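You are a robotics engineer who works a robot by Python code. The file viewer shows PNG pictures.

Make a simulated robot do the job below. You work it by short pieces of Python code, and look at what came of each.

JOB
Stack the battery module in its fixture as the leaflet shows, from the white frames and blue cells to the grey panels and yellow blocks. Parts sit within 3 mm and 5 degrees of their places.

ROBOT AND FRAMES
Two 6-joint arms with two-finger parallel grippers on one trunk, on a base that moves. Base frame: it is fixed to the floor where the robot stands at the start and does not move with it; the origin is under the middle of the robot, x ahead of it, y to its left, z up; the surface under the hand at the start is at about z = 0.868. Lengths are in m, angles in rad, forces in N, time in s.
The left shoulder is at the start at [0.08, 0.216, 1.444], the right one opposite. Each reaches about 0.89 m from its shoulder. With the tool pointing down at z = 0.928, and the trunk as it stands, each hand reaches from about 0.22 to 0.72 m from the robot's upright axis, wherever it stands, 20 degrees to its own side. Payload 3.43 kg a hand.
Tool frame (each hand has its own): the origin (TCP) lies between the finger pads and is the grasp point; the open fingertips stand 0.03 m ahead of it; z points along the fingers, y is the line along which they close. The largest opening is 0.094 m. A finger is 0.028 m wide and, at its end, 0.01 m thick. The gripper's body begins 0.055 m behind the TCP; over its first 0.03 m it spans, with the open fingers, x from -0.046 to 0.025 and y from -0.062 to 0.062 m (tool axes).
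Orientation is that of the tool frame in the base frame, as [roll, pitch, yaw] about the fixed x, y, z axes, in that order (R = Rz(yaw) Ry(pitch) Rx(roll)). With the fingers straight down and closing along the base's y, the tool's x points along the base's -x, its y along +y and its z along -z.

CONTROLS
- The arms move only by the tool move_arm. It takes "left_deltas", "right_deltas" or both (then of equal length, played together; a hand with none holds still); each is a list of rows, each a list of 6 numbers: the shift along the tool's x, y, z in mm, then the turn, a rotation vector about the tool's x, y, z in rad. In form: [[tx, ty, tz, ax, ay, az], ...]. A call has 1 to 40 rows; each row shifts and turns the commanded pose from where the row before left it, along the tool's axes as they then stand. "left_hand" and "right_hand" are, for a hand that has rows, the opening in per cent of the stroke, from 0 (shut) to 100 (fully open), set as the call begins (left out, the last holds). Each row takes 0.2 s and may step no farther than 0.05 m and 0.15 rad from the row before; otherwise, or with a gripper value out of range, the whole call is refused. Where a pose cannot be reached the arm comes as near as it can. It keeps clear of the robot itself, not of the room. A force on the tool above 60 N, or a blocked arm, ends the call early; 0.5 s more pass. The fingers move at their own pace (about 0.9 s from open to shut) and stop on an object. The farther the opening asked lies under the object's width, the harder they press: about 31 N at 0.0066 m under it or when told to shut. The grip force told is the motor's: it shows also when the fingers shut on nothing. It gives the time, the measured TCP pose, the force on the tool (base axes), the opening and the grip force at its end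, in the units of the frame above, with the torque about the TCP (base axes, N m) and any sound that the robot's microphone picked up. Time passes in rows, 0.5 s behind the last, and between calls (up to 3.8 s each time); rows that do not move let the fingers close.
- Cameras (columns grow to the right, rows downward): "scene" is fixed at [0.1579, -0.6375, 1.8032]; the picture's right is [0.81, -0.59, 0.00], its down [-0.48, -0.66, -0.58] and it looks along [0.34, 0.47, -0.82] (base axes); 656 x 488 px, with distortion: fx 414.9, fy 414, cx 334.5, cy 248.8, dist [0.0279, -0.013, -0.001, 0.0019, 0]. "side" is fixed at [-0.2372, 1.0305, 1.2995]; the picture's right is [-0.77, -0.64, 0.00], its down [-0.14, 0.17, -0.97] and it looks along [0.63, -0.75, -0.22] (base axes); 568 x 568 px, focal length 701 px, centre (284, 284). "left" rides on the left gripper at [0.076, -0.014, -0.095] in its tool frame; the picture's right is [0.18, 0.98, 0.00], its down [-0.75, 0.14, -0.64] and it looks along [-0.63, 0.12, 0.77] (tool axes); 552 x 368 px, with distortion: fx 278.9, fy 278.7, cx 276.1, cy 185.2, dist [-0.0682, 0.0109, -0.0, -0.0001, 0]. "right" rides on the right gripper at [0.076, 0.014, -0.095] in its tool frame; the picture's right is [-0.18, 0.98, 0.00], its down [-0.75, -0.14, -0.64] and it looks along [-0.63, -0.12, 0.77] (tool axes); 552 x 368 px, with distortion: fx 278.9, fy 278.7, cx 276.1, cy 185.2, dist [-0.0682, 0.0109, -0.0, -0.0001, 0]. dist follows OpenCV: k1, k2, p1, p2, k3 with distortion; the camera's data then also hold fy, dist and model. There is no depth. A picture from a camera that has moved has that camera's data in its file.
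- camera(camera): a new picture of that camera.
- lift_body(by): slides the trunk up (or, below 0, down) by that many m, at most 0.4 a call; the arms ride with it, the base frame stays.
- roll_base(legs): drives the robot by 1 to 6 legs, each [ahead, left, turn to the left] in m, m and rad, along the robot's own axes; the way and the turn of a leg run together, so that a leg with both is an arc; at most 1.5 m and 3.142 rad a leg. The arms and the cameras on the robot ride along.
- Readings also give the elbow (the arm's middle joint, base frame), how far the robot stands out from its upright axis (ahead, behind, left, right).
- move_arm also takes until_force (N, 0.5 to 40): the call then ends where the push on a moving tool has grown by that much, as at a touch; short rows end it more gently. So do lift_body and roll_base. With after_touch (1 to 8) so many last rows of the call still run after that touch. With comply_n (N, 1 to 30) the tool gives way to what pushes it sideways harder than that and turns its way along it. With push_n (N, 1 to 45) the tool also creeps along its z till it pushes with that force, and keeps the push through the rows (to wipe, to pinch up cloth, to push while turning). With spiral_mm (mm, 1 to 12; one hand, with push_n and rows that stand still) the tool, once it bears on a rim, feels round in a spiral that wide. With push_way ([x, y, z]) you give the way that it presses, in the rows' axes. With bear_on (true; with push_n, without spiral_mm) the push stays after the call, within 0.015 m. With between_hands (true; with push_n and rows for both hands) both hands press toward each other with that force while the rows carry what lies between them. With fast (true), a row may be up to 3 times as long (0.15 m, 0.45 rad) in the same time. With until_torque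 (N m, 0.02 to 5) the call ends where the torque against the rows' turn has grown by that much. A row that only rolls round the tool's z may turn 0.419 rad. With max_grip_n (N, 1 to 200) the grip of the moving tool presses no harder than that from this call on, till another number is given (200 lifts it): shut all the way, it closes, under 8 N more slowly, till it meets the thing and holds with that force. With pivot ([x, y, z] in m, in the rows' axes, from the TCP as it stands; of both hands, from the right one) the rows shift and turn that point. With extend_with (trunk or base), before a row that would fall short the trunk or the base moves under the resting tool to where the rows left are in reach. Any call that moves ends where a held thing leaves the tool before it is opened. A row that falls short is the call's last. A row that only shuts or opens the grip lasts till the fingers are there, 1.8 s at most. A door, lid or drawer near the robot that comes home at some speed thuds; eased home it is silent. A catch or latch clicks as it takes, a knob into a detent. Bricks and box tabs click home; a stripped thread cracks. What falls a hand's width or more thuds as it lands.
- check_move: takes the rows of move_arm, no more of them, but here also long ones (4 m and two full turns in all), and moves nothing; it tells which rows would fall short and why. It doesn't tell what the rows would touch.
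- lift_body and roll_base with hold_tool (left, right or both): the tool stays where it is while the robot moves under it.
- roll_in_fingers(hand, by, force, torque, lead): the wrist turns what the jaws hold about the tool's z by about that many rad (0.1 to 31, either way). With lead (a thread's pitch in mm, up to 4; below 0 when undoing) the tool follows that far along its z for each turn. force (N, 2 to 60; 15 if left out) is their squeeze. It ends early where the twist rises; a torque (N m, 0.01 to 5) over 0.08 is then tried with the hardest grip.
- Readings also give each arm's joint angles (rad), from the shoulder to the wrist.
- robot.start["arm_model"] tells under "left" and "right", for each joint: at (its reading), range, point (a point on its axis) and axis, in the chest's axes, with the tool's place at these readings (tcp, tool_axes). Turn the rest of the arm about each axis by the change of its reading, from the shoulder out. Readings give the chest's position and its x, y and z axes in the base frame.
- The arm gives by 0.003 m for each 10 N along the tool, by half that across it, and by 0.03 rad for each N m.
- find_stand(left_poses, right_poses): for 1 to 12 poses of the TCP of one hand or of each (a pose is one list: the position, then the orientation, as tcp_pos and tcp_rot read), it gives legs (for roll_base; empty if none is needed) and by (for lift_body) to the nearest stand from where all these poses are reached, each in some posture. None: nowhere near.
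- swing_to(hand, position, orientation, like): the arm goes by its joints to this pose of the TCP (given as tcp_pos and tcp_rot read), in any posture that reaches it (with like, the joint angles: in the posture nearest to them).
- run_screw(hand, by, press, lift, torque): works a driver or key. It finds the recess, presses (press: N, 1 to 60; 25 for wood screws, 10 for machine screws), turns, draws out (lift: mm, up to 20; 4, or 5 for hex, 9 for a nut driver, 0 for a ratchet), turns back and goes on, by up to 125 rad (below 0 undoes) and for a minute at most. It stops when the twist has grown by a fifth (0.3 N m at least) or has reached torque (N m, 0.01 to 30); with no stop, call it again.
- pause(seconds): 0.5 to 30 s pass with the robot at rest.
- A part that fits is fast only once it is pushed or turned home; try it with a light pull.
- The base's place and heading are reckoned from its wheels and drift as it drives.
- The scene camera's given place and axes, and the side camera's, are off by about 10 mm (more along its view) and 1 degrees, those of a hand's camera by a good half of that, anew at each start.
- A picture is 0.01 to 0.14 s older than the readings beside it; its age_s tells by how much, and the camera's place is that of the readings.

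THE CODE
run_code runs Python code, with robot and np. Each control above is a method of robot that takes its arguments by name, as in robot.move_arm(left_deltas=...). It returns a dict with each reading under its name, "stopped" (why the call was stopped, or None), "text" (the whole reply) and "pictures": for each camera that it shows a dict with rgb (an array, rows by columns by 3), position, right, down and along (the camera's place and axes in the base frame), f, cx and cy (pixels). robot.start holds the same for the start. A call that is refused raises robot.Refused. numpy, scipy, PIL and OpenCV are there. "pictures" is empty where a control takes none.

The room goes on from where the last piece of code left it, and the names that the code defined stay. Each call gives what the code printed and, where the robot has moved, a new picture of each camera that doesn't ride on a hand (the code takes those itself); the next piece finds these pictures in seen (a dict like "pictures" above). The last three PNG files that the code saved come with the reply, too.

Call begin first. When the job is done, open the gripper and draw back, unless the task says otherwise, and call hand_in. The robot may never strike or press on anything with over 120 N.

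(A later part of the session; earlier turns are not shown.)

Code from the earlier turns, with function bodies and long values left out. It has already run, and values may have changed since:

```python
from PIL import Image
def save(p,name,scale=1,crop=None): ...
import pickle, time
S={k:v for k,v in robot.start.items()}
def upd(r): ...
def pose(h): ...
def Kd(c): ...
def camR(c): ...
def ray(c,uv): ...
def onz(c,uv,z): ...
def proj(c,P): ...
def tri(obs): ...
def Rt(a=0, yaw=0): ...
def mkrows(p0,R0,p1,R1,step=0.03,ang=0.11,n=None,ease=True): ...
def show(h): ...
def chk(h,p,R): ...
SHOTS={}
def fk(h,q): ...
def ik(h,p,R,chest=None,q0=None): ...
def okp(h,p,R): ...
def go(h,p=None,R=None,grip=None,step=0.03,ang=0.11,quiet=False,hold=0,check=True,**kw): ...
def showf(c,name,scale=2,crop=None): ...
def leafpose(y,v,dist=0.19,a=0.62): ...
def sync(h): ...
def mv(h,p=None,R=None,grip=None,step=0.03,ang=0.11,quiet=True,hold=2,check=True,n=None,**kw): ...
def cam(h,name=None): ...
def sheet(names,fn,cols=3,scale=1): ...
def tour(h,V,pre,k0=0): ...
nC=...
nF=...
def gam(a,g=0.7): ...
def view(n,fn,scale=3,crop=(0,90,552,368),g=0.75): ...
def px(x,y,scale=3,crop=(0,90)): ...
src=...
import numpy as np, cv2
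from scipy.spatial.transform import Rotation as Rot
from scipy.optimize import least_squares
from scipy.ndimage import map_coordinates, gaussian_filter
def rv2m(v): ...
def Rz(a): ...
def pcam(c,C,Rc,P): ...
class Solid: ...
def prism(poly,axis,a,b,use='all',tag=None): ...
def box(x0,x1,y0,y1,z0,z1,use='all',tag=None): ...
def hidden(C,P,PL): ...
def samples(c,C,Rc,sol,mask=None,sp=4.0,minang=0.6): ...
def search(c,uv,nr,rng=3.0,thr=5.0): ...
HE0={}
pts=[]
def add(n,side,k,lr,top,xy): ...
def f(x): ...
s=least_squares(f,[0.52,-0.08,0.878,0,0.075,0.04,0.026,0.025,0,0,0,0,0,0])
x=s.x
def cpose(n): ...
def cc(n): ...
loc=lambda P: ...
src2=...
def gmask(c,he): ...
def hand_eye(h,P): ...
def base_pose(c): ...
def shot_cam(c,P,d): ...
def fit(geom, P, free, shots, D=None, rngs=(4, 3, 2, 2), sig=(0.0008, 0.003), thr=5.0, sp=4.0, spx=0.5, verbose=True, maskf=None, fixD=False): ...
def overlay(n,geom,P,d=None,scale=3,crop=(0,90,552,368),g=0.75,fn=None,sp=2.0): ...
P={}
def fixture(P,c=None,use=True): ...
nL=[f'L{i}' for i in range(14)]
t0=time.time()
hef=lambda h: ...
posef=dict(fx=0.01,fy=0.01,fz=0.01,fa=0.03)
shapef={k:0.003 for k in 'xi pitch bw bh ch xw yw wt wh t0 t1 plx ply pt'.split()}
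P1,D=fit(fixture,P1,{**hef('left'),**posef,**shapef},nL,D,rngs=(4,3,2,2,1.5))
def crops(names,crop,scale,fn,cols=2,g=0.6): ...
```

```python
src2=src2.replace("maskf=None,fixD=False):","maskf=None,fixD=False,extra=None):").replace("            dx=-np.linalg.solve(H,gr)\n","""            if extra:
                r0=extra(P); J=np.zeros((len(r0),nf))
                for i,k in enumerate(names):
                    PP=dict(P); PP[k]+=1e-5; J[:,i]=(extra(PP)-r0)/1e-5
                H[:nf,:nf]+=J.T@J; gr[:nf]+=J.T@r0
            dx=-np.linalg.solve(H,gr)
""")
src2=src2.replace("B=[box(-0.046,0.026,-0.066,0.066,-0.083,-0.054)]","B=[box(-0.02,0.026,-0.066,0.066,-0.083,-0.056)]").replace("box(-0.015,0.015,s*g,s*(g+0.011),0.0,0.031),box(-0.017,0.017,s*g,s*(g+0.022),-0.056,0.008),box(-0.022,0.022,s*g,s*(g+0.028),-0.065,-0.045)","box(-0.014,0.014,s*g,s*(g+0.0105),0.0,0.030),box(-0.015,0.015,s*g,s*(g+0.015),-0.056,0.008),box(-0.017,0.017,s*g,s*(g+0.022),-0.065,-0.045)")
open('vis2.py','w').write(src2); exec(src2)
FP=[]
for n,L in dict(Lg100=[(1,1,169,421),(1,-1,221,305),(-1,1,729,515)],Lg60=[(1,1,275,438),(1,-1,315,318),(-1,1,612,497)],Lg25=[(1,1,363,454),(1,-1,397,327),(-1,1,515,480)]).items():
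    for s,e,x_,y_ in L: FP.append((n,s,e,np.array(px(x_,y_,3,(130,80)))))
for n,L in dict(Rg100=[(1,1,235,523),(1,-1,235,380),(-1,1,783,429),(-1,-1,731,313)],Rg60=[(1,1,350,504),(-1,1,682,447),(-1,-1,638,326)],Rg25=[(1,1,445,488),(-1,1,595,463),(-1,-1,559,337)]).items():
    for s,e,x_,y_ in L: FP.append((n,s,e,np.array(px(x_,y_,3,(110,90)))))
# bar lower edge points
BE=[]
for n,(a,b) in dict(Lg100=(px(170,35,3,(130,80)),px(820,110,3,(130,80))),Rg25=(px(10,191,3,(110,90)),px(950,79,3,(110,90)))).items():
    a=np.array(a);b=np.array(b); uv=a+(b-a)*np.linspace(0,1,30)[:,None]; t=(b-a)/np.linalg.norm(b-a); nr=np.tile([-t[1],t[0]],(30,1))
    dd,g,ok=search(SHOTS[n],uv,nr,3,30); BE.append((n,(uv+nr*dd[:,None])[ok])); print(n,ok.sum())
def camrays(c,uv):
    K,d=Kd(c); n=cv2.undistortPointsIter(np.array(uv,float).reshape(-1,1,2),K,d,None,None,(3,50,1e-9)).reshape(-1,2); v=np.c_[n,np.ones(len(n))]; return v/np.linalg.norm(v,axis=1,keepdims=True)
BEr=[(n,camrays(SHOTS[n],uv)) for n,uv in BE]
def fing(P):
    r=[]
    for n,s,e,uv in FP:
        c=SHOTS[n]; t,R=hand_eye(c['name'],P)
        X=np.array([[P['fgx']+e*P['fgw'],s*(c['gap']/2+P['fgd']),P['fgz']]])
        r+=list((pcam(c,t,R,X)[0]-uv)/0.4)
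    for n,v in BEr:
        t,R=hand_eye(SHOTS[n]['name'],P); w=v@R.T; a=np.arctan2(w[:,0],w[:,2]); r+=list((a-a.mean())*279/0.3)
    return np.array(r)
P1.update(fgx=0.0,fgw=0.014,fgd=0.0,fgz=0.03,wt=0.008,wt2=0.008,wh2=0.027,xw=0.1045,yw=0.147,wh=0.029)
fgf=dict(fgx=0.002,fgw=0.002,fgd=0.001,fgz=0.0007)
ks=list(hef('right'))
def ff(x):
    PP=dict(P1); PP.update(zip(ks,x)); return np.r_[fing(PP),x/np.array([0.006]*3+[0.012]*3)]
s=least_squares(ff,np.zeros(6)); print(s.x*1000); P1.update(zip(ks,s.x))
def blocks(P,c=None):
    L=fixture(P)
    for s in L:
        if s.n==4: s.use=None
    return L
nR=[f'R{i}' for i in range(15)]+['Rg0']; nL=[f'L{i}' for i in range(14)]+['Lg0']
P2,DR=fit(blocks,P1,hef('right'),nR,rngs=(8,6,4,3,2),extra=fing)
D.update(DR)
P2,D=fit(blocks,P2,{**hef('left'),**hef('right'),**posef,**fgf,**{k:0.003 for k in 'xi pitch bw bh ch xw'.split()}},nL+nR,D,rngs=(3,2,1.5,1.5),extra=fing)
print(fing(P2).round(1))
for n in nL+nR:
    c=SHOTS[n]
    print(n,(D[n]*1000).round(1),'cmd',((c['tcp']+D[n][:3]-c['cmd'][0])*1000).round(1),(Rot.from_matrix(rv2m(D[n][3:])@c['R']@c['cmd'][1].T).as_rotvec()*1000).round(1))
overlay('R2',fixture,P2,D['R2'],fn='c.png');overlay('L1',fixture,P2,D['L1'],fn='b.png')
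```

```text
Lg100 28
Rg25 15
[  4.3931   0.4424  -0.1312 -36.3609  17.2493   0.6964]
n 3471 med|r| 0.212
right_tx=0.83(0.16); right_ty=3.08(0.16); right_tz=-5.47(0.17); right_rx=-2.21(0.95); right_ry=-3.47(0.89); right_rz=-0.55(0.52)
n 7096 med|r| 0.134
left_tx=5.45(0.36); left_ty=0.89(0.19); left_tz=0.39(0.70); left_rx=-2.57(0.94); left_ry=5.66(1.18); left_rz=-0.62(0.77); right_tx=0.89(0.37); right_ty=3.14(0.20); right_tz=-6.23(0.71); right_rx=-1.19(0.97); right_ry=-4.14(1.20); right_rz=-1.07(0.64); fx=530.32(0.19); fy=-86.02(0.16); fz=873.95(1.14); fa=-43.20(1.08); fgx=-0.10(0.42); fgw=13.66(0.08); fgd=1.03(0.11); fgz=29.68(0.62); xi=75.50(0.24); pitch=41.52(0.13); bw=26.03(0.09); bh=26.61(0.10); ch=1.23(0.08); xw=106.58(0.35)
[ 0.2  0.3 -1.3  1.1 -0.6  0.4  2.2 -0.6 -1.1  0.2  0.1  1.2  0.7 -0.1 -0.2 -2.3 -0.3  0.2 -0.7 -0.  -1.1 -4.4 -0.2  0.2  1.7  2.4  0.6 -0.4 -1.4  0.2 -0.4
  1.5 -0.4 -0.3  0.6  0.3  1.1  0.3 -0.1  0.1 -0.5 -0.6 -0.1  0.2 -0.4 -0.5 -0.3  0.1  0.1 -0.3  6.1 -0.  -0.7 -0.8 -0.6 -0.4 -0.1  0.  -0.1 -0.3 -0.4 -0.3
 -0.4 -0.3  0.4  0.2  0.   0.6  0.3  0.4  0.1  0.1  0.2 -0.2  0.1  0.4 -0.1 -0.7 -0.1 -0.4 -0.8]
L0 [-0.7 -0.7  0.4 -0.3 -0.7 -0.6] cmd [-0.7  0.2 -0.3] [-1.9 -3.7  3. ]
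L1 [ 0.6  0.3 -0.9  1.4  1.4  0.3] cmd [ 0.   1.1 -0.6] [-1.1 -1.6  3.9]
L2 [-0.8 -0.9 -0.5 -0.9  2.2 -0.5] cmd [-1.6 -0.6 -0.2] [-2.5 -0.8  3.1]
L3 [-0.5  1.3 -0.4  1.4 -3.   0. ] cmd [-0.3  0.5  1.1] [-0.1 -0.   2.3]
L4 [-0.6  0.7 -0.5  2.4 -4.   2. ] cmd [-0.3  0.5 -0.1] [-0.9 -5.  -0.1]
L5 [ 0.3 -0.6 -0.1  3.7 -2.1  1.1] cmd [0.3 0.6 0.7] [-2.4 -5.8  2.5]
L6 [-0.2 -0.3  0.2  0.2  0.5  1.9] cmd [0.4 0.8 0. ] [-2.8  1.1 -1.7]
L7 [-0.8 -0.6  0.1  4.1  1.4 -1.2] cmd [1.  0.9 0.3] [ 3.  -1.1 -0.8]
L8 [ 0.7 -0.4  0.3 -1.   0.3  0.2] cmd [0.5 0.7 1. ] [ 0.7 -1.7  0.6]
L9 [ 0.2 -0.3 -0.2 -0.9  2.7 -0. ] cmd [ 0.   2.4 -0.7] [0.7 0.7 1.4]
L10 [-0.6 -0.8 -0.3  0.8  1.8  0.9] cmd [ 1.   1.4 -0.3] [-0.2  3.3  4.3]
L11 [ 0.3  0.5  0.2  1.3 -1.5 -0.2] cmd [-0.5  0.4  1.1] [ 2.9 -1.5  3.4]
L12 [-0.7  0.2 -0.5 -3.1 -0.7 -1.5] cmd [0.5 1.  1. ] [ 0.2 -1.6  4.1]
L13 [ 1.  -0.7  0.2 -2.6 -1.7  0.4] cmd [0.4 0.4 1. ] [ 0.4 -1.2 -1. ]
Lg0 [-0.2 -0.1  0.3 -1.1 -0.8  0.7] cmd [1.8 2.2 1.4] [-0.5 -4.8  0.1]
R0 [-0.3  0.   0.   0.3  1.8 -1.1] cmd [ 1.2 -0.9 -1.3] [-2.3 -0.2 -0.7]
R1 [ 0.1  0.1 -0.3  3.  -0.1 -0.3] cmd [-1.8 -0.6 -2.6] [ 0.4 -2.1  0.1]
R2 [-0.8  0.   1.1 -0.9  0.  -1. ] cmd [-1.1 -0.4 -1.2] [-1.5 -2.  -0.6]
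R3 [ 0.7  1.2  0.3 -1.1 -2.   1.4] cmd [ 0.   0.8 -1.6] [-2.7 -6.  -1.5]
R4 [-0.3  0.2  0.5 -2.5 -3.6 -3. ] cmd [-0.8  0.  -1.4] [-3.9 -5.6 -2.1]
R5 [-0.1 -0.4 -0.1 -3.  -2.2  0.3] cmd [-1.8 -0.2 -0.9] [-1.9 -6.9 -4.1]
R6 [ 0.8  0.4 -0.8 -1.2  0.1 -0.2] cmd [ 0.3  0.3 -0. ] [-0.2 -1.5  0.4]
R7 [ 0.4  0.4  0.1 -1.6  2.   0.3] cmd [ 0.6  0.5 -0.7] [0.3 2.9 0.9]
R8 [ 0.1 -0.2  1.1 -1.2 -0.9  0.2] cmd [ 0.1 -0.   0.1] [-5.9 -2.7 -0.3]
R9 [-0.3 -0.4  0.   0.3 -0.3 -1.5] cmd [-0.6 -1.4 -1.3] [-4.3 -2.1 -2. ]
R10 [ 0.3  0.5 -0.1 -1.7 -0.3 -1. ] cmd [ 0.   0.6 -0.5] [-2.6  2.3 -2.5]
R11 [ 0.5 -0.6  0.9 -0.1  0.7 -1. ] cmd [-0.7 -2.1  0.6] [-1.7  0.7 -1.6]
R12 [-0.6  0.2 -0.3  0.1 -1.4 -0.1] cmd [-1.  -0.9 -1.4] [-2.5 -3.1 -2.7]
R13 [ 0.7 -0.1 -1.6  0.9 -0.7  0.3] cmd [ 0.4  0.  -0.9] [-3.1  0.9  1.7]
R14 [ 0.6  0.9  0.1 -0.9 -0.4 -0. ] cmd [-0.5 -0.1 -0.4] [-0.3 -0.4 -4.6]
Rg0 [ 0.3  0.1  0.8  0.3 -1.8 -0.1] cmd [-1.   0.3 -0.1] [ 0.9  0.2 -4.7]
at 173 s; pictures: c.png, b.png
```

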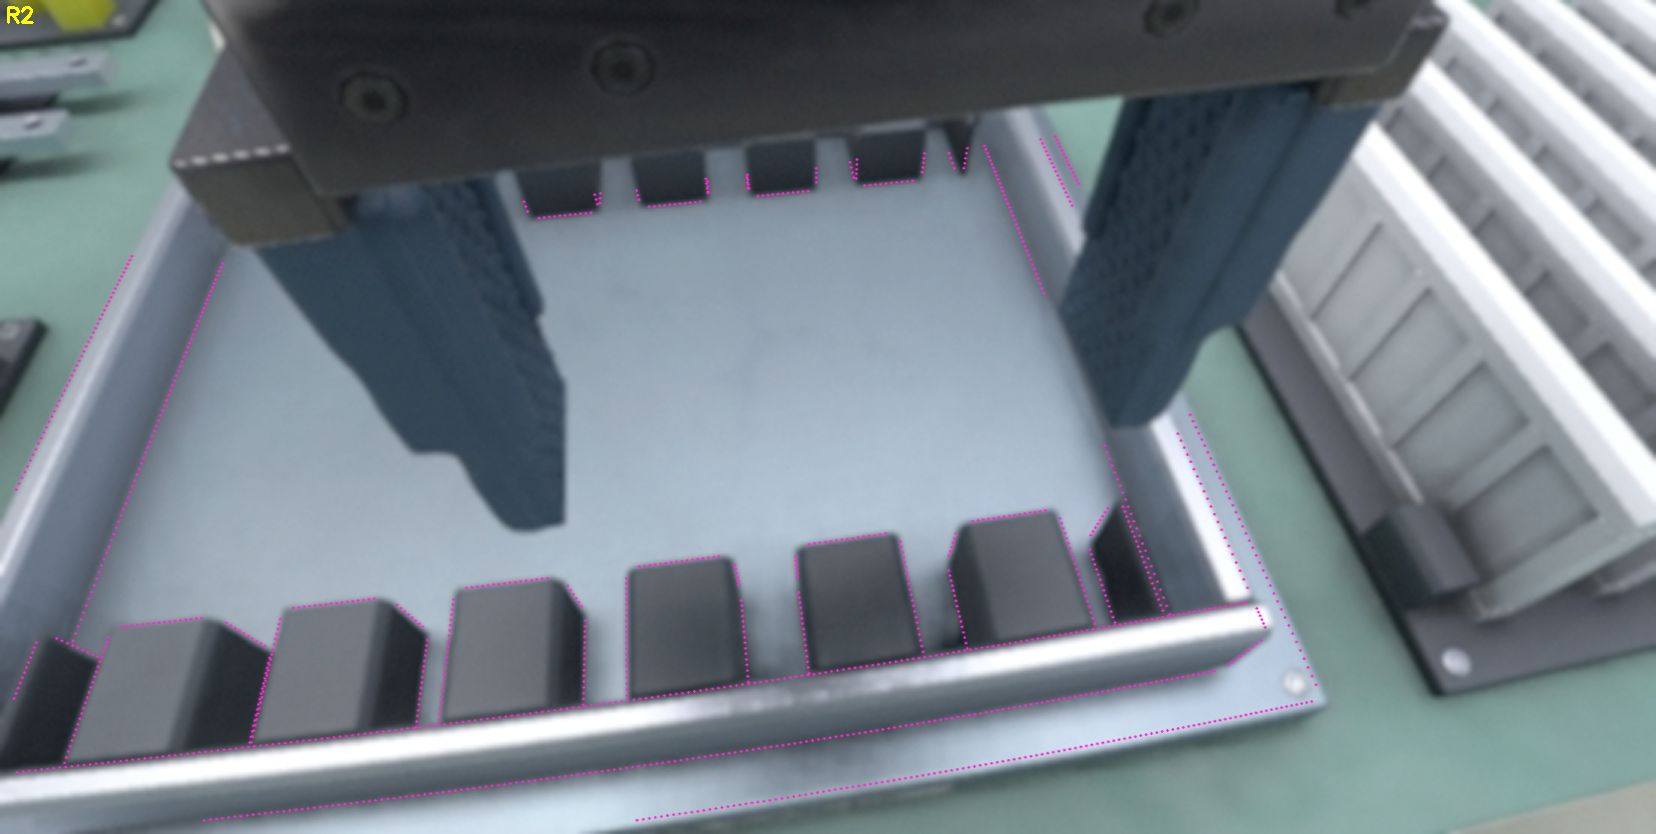

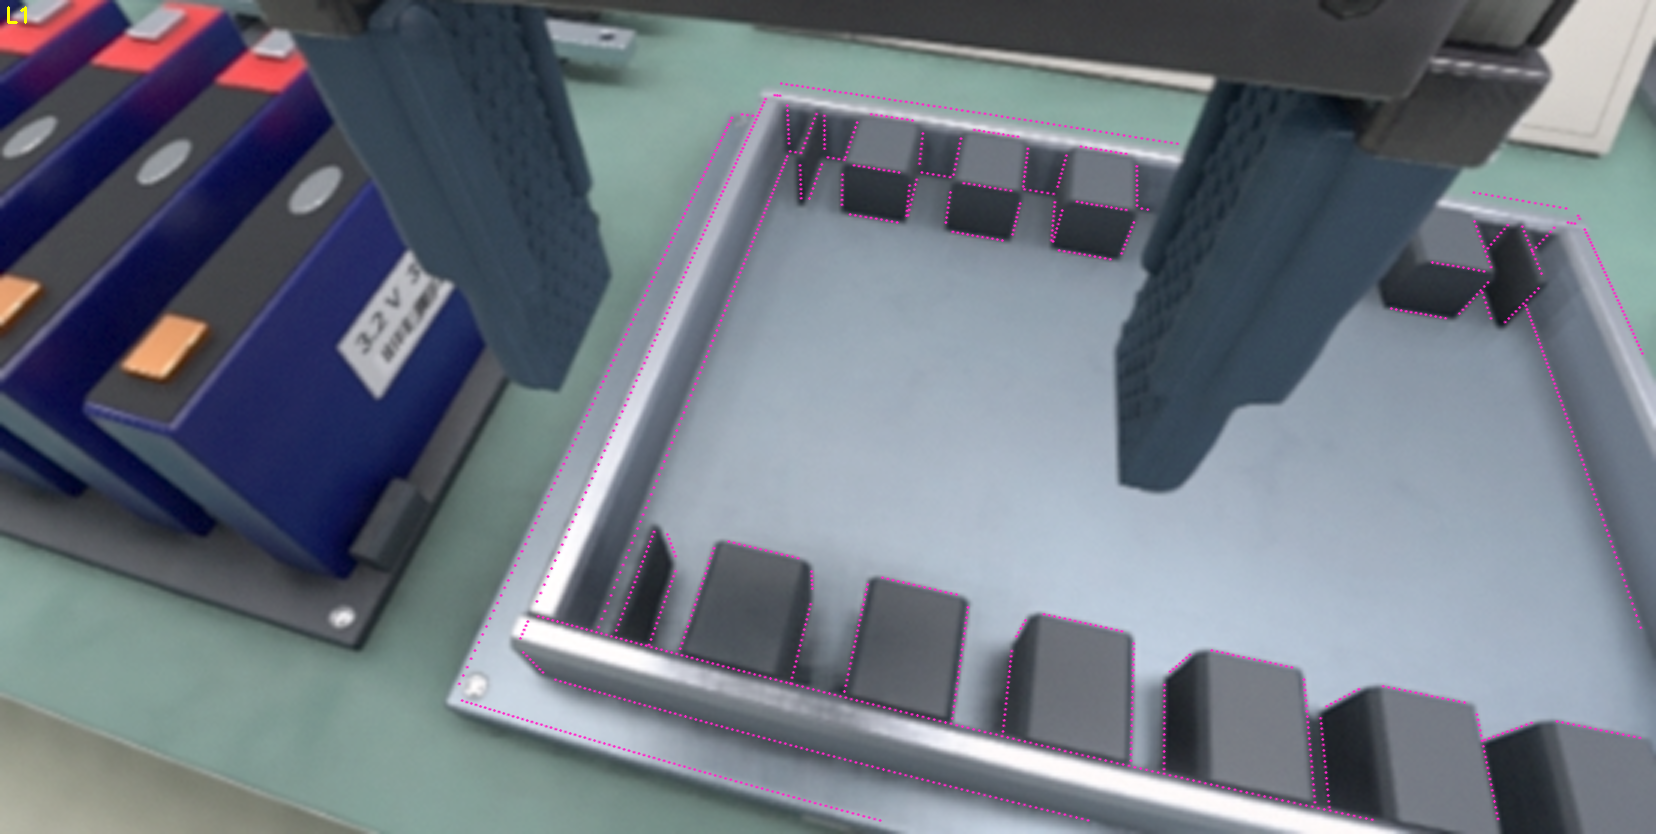

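```python
n,v=BEr[0]; t,R=hand_eye('left',P2); w=v@R.T; a=np.arctan2(w[:,0],w[:,2]); BEr[0]=(n,v[np.abs(a-np.median(a))*279<0.6])
def fixture(P,c=None):
    L=[]; w=P['bw']/2; h=P['bh']; ch=P['ch']
    for s in(1,-1):
        for k in range(6):
            y=(2.5-k)*P['pitch']
            L.append(prism([(y-w,0),(y+w,0),(y+w,h-ch),(y+w-ch,h),(y-w+ch,h),(y-w,h-ch)],0,s*P['xi'],s*P['xw'],tag='blk'))
        for t in(1,-1): L.append(box(s*P['xi'],s*P['xw'],t*P['t0'],t*P['t1'],0,h,use='sil',tag='thin'))
        a,b,H,c2=P['xw'],P['xw']+P['wt'],P['wh'],P['wch']
        L.append(prism([(s*a,0),(s*b,0),(s*b,H-c2),(s*(b-c2),H),(s*(a+c2),H),(s*a,H-c2)],1,-P['wl'],P['wl'],use='sil',tag='wall'))
        a,b,H=P['yw'],P['yw']+P['wt2'],P['wh2']
        L.append(prism([(s*a,0),(s*b,0),(s*b,H-c2),(s*(b-c2),H),(s*(a+c2),H),(s*a,H-c2)],0,-P['xw'],P['xw'],use='sil',tag='wall'))
    L.append(box(-P['plx'],P['plx'],-P['ply'],P['ply'],-P['pt'],0,use='sil',tag='plate'))
    R=Rz(P['fa']); t=np.array([P['fx'],P['fy'],P['fz']])
    return [s.tf(R,t) for s in L]
P2.update(wt=0.006,wt2=0.006,wh=0.0275,wh2=0.0275,wch=0.001,wl=0.157,yw=0.151,t0=0.1325,t1=0.1345,plx=0.128,ply=0.181,pt=0.006)
P3,D=fit(fixture,P2,{k:0.002 for k in 'wt wt2 wh wh2 wch wl yw t0 t1 plx ply pt'.split()},nL+nR,D,rngs=(3,2,1.5),fixD=True)
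P3,D=fit(fixture,P3,{**hef('left'),**hef('right'),**posef,**fgf,**{k:0.003 for k in 'xi pitch bw bh ch xw wt wt2 wh wh2 wch wl yw t0 t1 plx ply pt'.split()}},nL+nR,D,rngs=(1.5,1.5),extra=fing)
overlay('L1',fixture,P3,D['L1'],fn='a.png'); view('F2','b.png'); view('C1','c.png')
```

```text
n 16975 med|r| 0.215
wt=5.81(0.03); wt2=8.18(0.06); wh=24.65(0.15); wh2=27.16(0.13); wch=-0.34(0.15); wl=160.40(0.16); yw=147.83(0.03); t0=132.41(0.04); t1=134.83(0.04); plx=126.41(0.02); ply=178.72(0.02); pt=8.64(0.28)
n 17331 med|r| 0.192
left_tx=5.20(0.32); left_ty=1.12(0.17); left_tz=0.27(0.69); left_rx=-1.28(0.81); left_ry=4.58(1.08); left_rz=-0.73(0.76); right_tx=0.94(0.32); right_ty=3.01(0.18); right_tz=-6.12(0.70); right_rx=-2.26(0.81); right_ry=-3.28(1.07); right_rz=-0.88(0.64); fx=530.40(0.18); fy=-85.87(0.15); fz=874.04(1.07); fa=-43.28(1.06); fgx=-0.13(0.40); fgw=13.64(0.07); fgd=1.00(0.11); fgz=29.54(0.62); xi=75.48(0.22); pitch=41.52(0.12); bw=25.97(0.08); bh=26.61(0.09); ch=1.06(0.07); xw=106.66(0.31); wt=5.45(0.04); wt2=7.58(0.07); wh=24.22(0.17); wh2=26.83(0.15); wch=-1.56(0.15); wl=161.25(0.50); yw=147.84(0.43); t0=132.36(0.39); t1=134.78(0.40); plx=126.58(0.37); ply=178.58(0.52); pt=5.30(0.37)
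at 173 s; pictures: a.png, b.png, c.png
```

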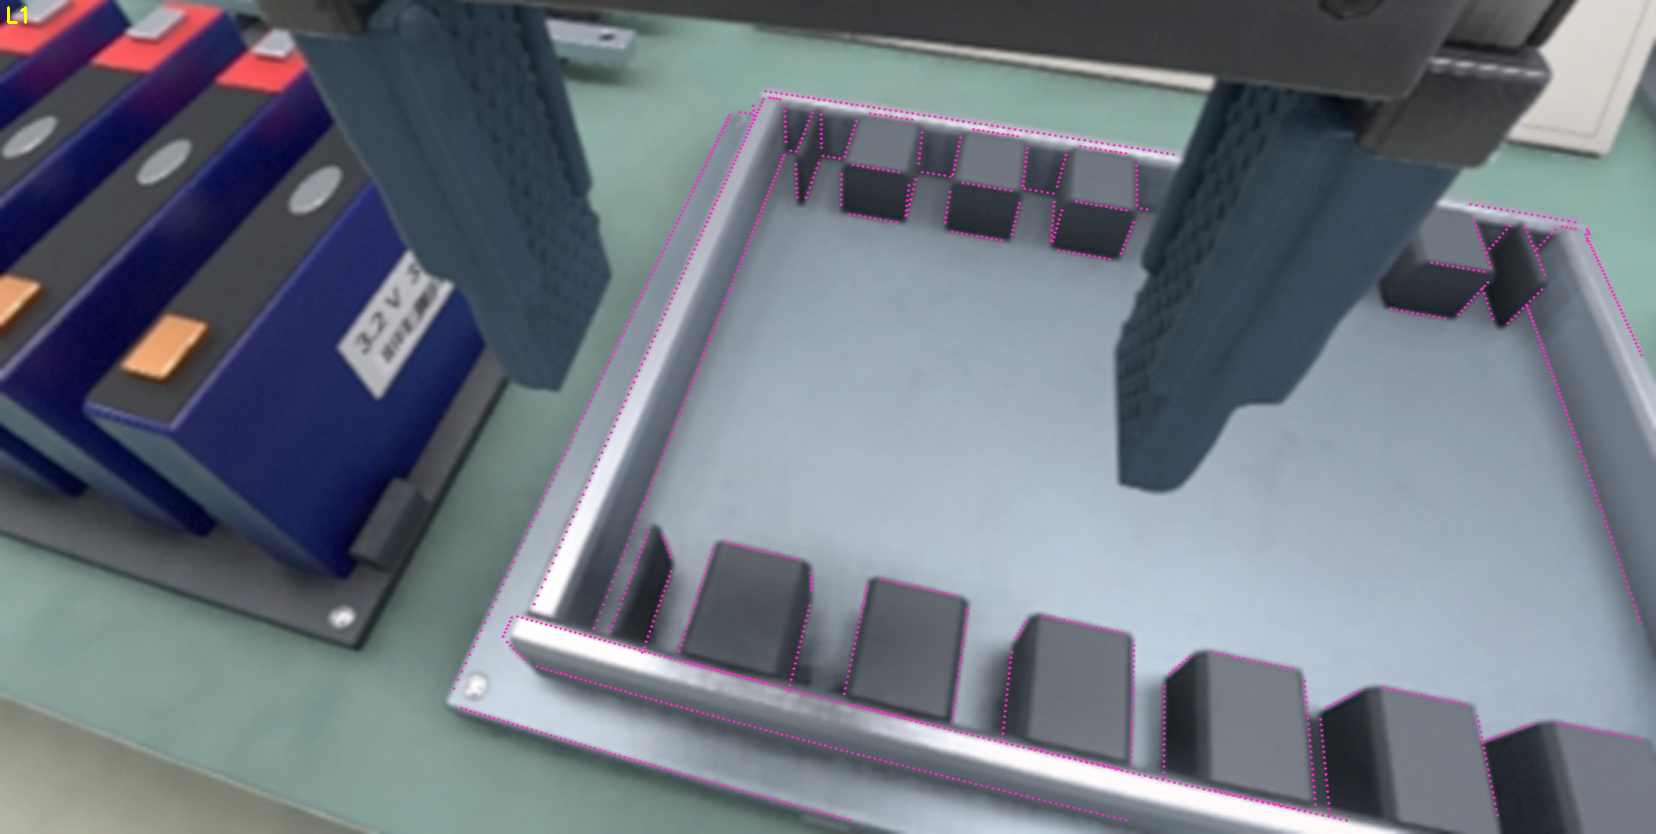

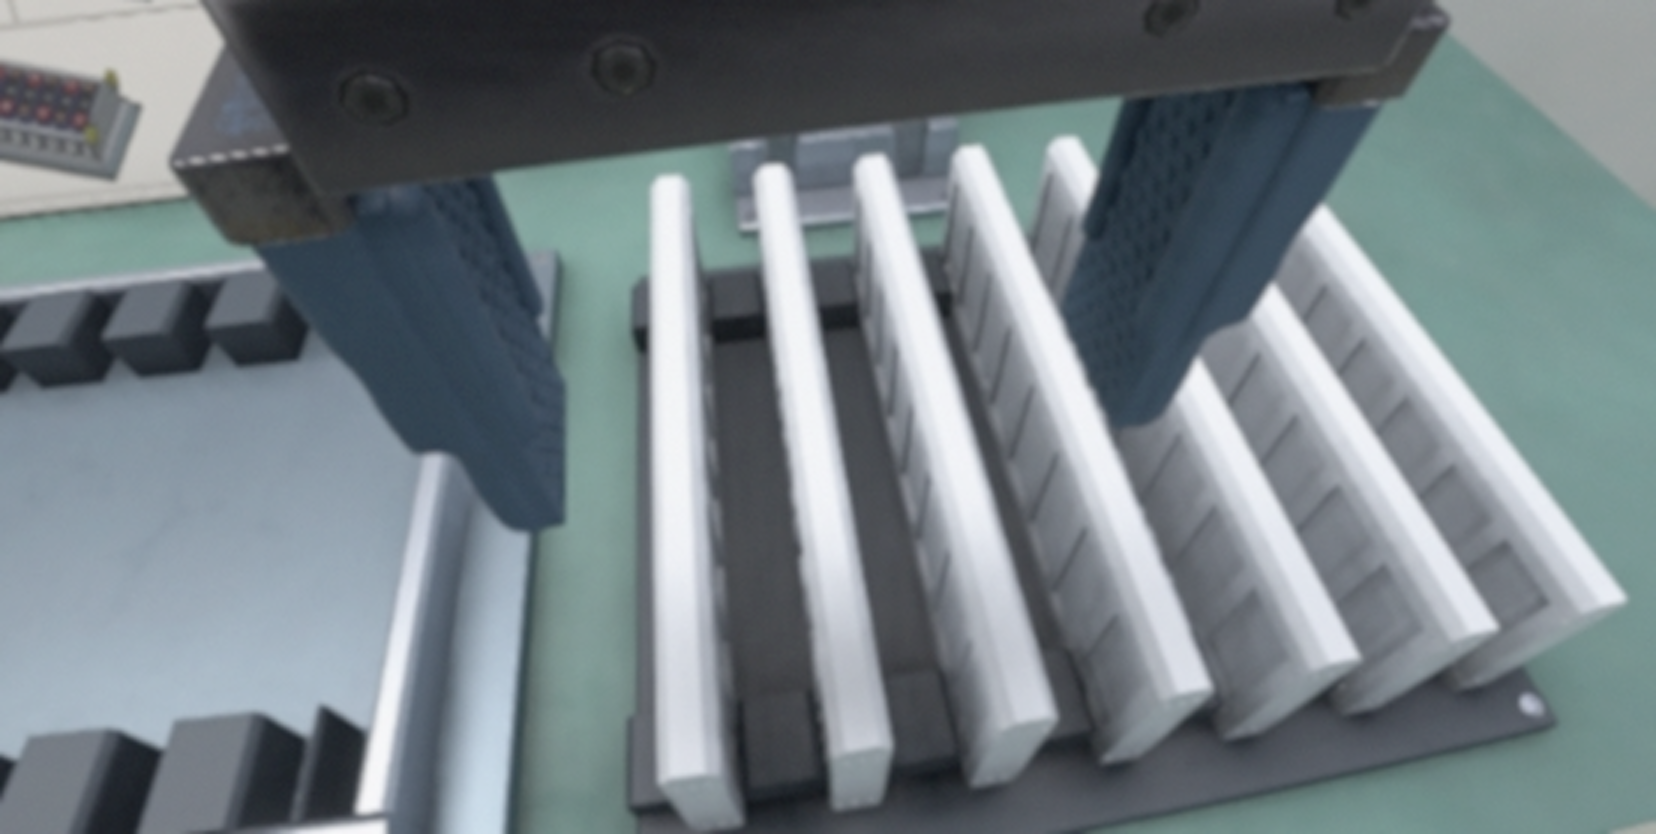

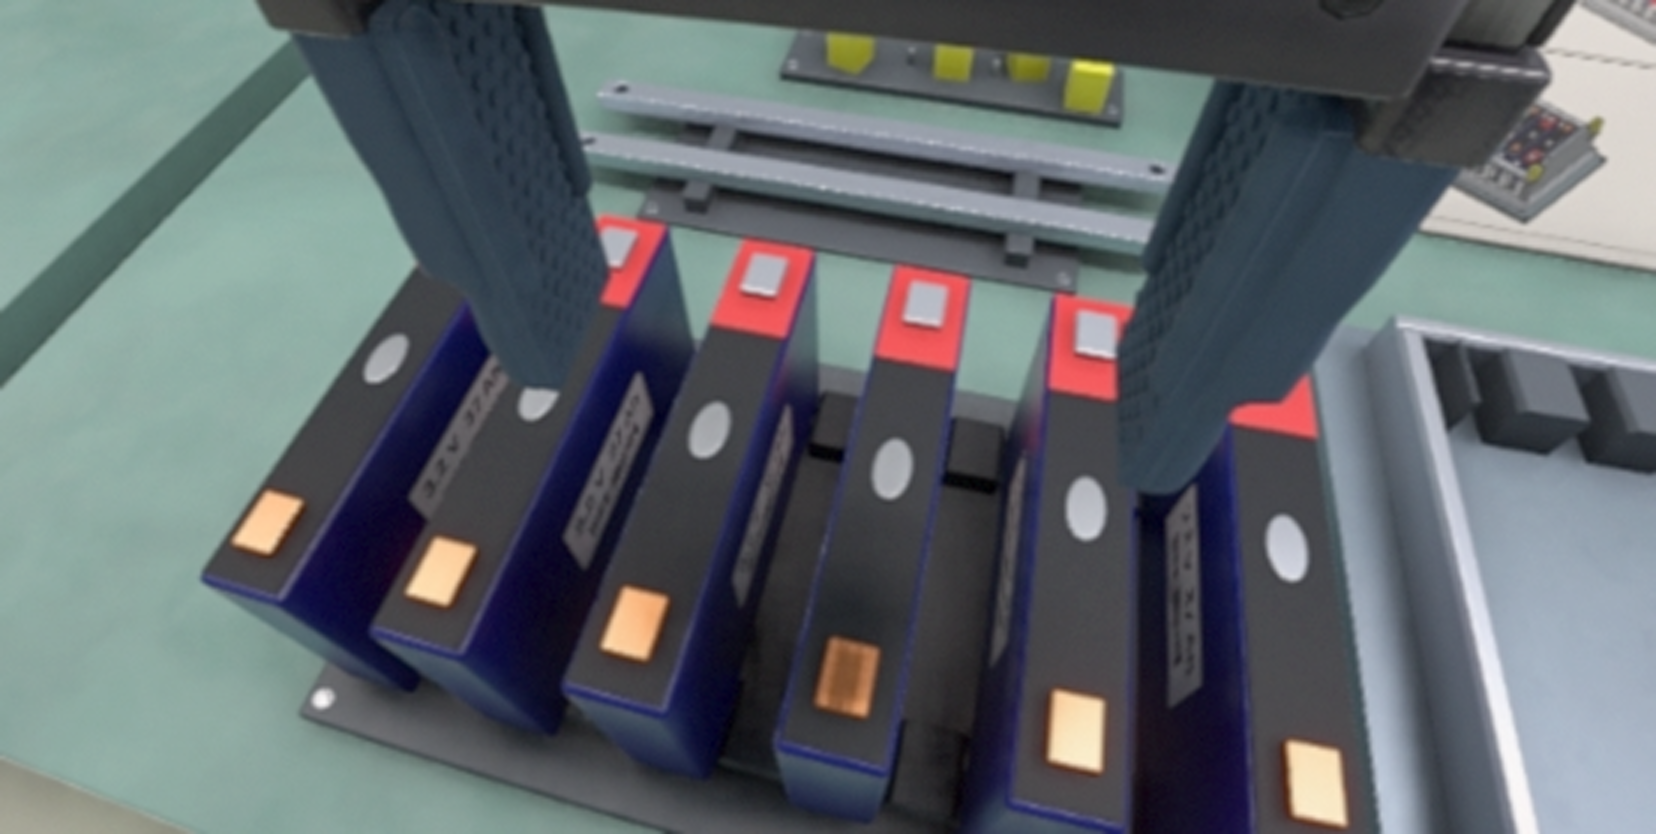

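```python
P3.update(wch=0.0008,wh=0.0266,wh2=0.0266,wt=0.0065,wt2=0.0065,wl=0.1565,yw=0.149)
PG=dict(P3)
def cc(n,d=None):
    c=dict(SHOTS[n]); C,Rc=shot_cam(c,PG,D.get(n,np.zeros(6)) if d is None else d); c['position']=C; c['right'],c['down'],c['along']=Rc.T; return c
p1=lambda x,y:px(x,y,1,(0,0))
print(tri([(cc('F2'),px(771,166)),(cc('F1'),p1(208,174)),(cc('F3'),p1(278,232))]))
print(tri([(cc('F2'),px(872,156)),(cc('F1'),p1(246,170)),(cc('F3'),p1(323,227))]))
print(onz(cc('F2'),[px(*q) for q in[(670,178),(771,166),(872,156),(969,147),(1064,138),(690,775),(858,752),(1020,722),(1182,694),(1330,664),(1470,634),(1607,600)]],0.947))
print(tri([(cc('C1'),px(892,468)),(cc('C3'),p1(339,572-368)),(cc('C2'),p1(1528-1104,267))]))
print(onz(cc('C1'),[px(*q) for q in[(385,358),(540,398),(709,430),(892,468),(1086,508),(1287,548),(893,265),(970,276),(776,742),(890,771)]],0.965))
```

```text
(array([ 0.6103, -0.3696,  0.937 ]), [array([-0.2, -0.5]), array([0.1, 1.1]), array([ 0. , -0.8])])
(array([ 0.6098, -0.41  ,  0.9354]), [array([-0.3, -1. ]), array([0.8, 0.9]), array([-0.6,  0.2])])
[[ 0.5997 -0.3311  0.947 ]
 [ 0.5992 -0.3684  0.947 ]
 [ 0.5977 -0.4065  0.947 ]
 [ 0.596  -0.4439  0.947 ]
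 [ 0.5945 -0.4818  0.947 ]
 [ 0.4036 -0.3228  0.947 ]
 [ 0.4015 -0.3589  0.947 ]
 [ 0.4005 -0.3952  0.947 ]
 [ 0.3985 -0.4332  0.947 ]
 [ 0.3971 -0.4704  0.947 ]
 [ 0.3957 -0.5082  0.947 ]
 [ 0.3949 -0.5489  0.947 ]]
(array([0.514 , 0.2592, 0.9603]), [array([-0.1, -0.9]), array([ 0.7, -0.3]), array([-0.6,  1.3])])
[[0.5191 0.4115 0.965 ]
 [0.5152 0.3599 0.965 ]
 [0.5144 0.31   0.965 ]
 [0.5124 0.2593 0.965 ]
 [0.5101 0.2087 0.965 ]
 [0.5078 0.1583 0.965 ]
 [0.5827 0.2689 0.965 ]
 [0.5827 0.2444 0.965 ]
 [0.4424 0.2747 0.965 ]
 [0.4414 0.2496 0.965 ]]
at 173 s; pictures: none, as the robot has not moved
```

```python
def frame_local(P):
    w=P['Ft']/2; H=P['Fh']; c=P['Fc']; cz=P['Fcz']; b=P['Fb']
    return [prism([(-w+b,0),(w-b,0),(w,b),(w,H-cz),(w-c,H),(-w+c,H),(-w,H-cz),(-w,b)],0,-P['Fl']/2,P['Fl']/2,use='sil',tag='frame')]
def cell_local(P):
    w=P['Ct']/2; l=P['Cl']/2; H=P['Ch']
    L=[box(-l,l,-w,w,0,H,use='sil',tag='cell')]
    L.append(box(P['Cr0'],P['Cr1'],-P['Crw'],P['Crw'],H,H+0.0003,use='sil',tag='red'))
    for s in(1,-1): L.append(box(s*(P['Cp']-P['Cpl']),s*(P['Cp']+P['Cpl']),-P['Cpw'],P['Cpw'],H,H+P['Cph'],use='sil',tag='term'))
    a=np.linspace(0,2*np.pi,12,endpoint=False)
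    L.append(prism(np.c_[P['Cva']*np.cos(a),P['Cvb']*np.sin(a)],2,H,H+0.0003,use='sil',tag='vent'))
    return L
def put(L,P,n):
    R=Rz(P[n+'a'])@rv2m([P.get(n+'r',0.),P.get(n+'p',0.),0]); t=np.array([P[n+'x'],P[n+'y'],P[n+'z'] if n+'z' in P else P[n[0]+'z']])
    return [s.tf(R,t) for s in L]
PG.update(Ft=0.013,Fh=0.063,Fc=0.003,Fcz=0.003,Fb=0.002,Fl=0.208,Fz=0.874)
PG.update(Ct=0.0265,Cl=0.148,Ch=0.087,Cz=0.874,Cr0=0.033,Cr1=0.0735,Crw=0.0127,Cp=0.055,Cpl=0.009,Cpw=0.0065,Cph=0.003,Cva=0.011,Cvb=0.006)
fa_=onz(cc('F2'),[px(*q) for q in[(670,178),(771,166),(872,156),(969,147),(1064,138)]],0.937); ne=onz(cc('F2'),[px(*q) for q in[(690,775),(858,752),(1020,722),(1182,694),(1330,664),(1470,634),(1607,600)]],0.937)
print(fa_,ne)
for k in range(7): PG.update({f'F{k}x':ne[k,0]+0.104,f'F{k}y':ne[k,1]-0.104*0.04,f'F{k}a':-0.04})
cv_=onz(cc('C1'),[px(*q) for q in[(385,358),(540,398),(709,430),(892,468),(1086,508),(1287,548)]],0.961)
for k in range(6): PG.update({f'C{k}x':cv_[k,0],f'C{k}y':cv_[k,1],f'C{k}a':-0.04})
def g_frames(P,c=None):
    L=frame_local(P); return sum([put(L,P,f'F{k}') for k in range(7)],[])
def g_cells(P,c=None):
    L=cell_local(P); return sum([put(L,P,f'C{k}') for k in range(6)],[])
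fix_blocks=lambda P:[s if s.tag=='blk' else Solid(s.V,None) for s in fixture(P)]
gF=lambda P,c=None:g_frames(P)+fix_blocks(P)
gC=lambda P,c=None:g_cells(P)+fix_blocks(P)
fr={**{f'F{k}{a}':0.003 for k in range(7) for a in 'xy'},**{f'F{k}a':0.02 for k in range(7)},**{k:0.003 for k in 'Ft Fh Fl'.split()},'Fc':0.001,'Fcz':0.001}
shF=nF+['R0','R2','R3','R14','L9','L8','L2']
PG,D2=fit(gF,PG,fr,shF,D,rngs=(4,3,2,1.5)); D.update(D2)
fc={**{f'C{k}{a}':0.003 for k in range(6) for a in 'xy'},**{f'C{k}a':0.02 for k in range(6)},**{k:0.003 for k in 'Ct Ch Cl Cr0 Cr1 Crw Cp Cpl Cpw Cva Cvb'.split()},'Cph':0.001}
PG,D2=fit(gC,PG,fc,nC+['L0','L1','L11','R1'],D,rngs=(4,3,2,1.5)); D.update(D2)
overlay('F2',gF,PG,D['F2'],fn='a.png');overlay('L9',gF,PG,D['L9'],fn='b.png');overlay('C1',gC,PG,D['C1'],fn='c.png')
```

```text
[[ 0.6118 -0.3304  0.937 ]
 [ 0.6113 -0.3696  0.937 ]
 [ 0.6097 -0.4096  0.937 ]
 [ 0.6079 -0.4489  0.937 ]
 [ 0.6063 -0.4886  0.937 ]] [[ 0.4058 -0.3217  0.937 ]
 [ 0.4036 -0.3596  0.937 ]
 [ 0.4026 -0.3977  0.937 ]
 [ 0.4005 -0.4376  0.937 ]
 [ 0.399  -0.4767  0.937 ]
 [ 0.3976 -0.5164  0.937 ]
 [ 0.3968 -0.5592  0.937 ]]
n 4968 med|r| 0.17
F0x=509.31(0.12); F0y=-324.78(0.10); F1x=507.69(0.17); F1y=-364.52(0.12); F2x=506.00(0.17); F2y=-404.12(0.15); F3x=504.20(0.19); F3y=-443.74(0.18); F4x=502.48(0.19); F4y=-483.50(0.22); F5x=499.95(0.21); F5y=-520.12(0.33); F6x=499.02(0.22); F6y=-563.05(0.30); F0a=-43.80(0.60); F1a=-45.19(0.67); F2a=-44.73(0.74); F3a=-44.14(0.85); F4a=-47.30(0.93); F5a=-53.64(3.30); F6a=-45.05(1.29); Ft=14.48(0.05); Fh=64.46(0.14); Fl=207.06(0.19); Fc=2.94(0.16); Fcz=4.37(0.18)
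n 4371 med|r| 0.217
C0x=521.60(0.21); C0y=414.73(0.33); C1x=519.44(0.18); C1y=363.14(0.28); C2x=517.16(0.16); C2y=311.38(0.24); C3x=514.91(0.14); C3y=259.35(0.20); C4x=512.55(0.12); C4y=207.50(0.16); C5x=510.30(0.10); C5y=155.78(0.12); C0a=-41.48(1.14); C1a=-44.27(1.10); C2a=-45.41(0.94); C3a=-45.73(1.06); C4a=-44.42(0.85); C5a=-48.04(0.96); Ct=25.23(0.05); Ch=84.33(0.13); Cl=146.24(0.14); Cr0=36.29(0.06); Cr1=72.69(0.09); Crw=12.18(0.03); Cp=55.55(0.07); Cpl=6.94(0.04); Cpw=5.11(0.05); Cva=9.06(0.53); Cvb=5.30(0.08); Cph=5.45(0.10)
at 173 s; pictures: a.png, b.png, c.png
```

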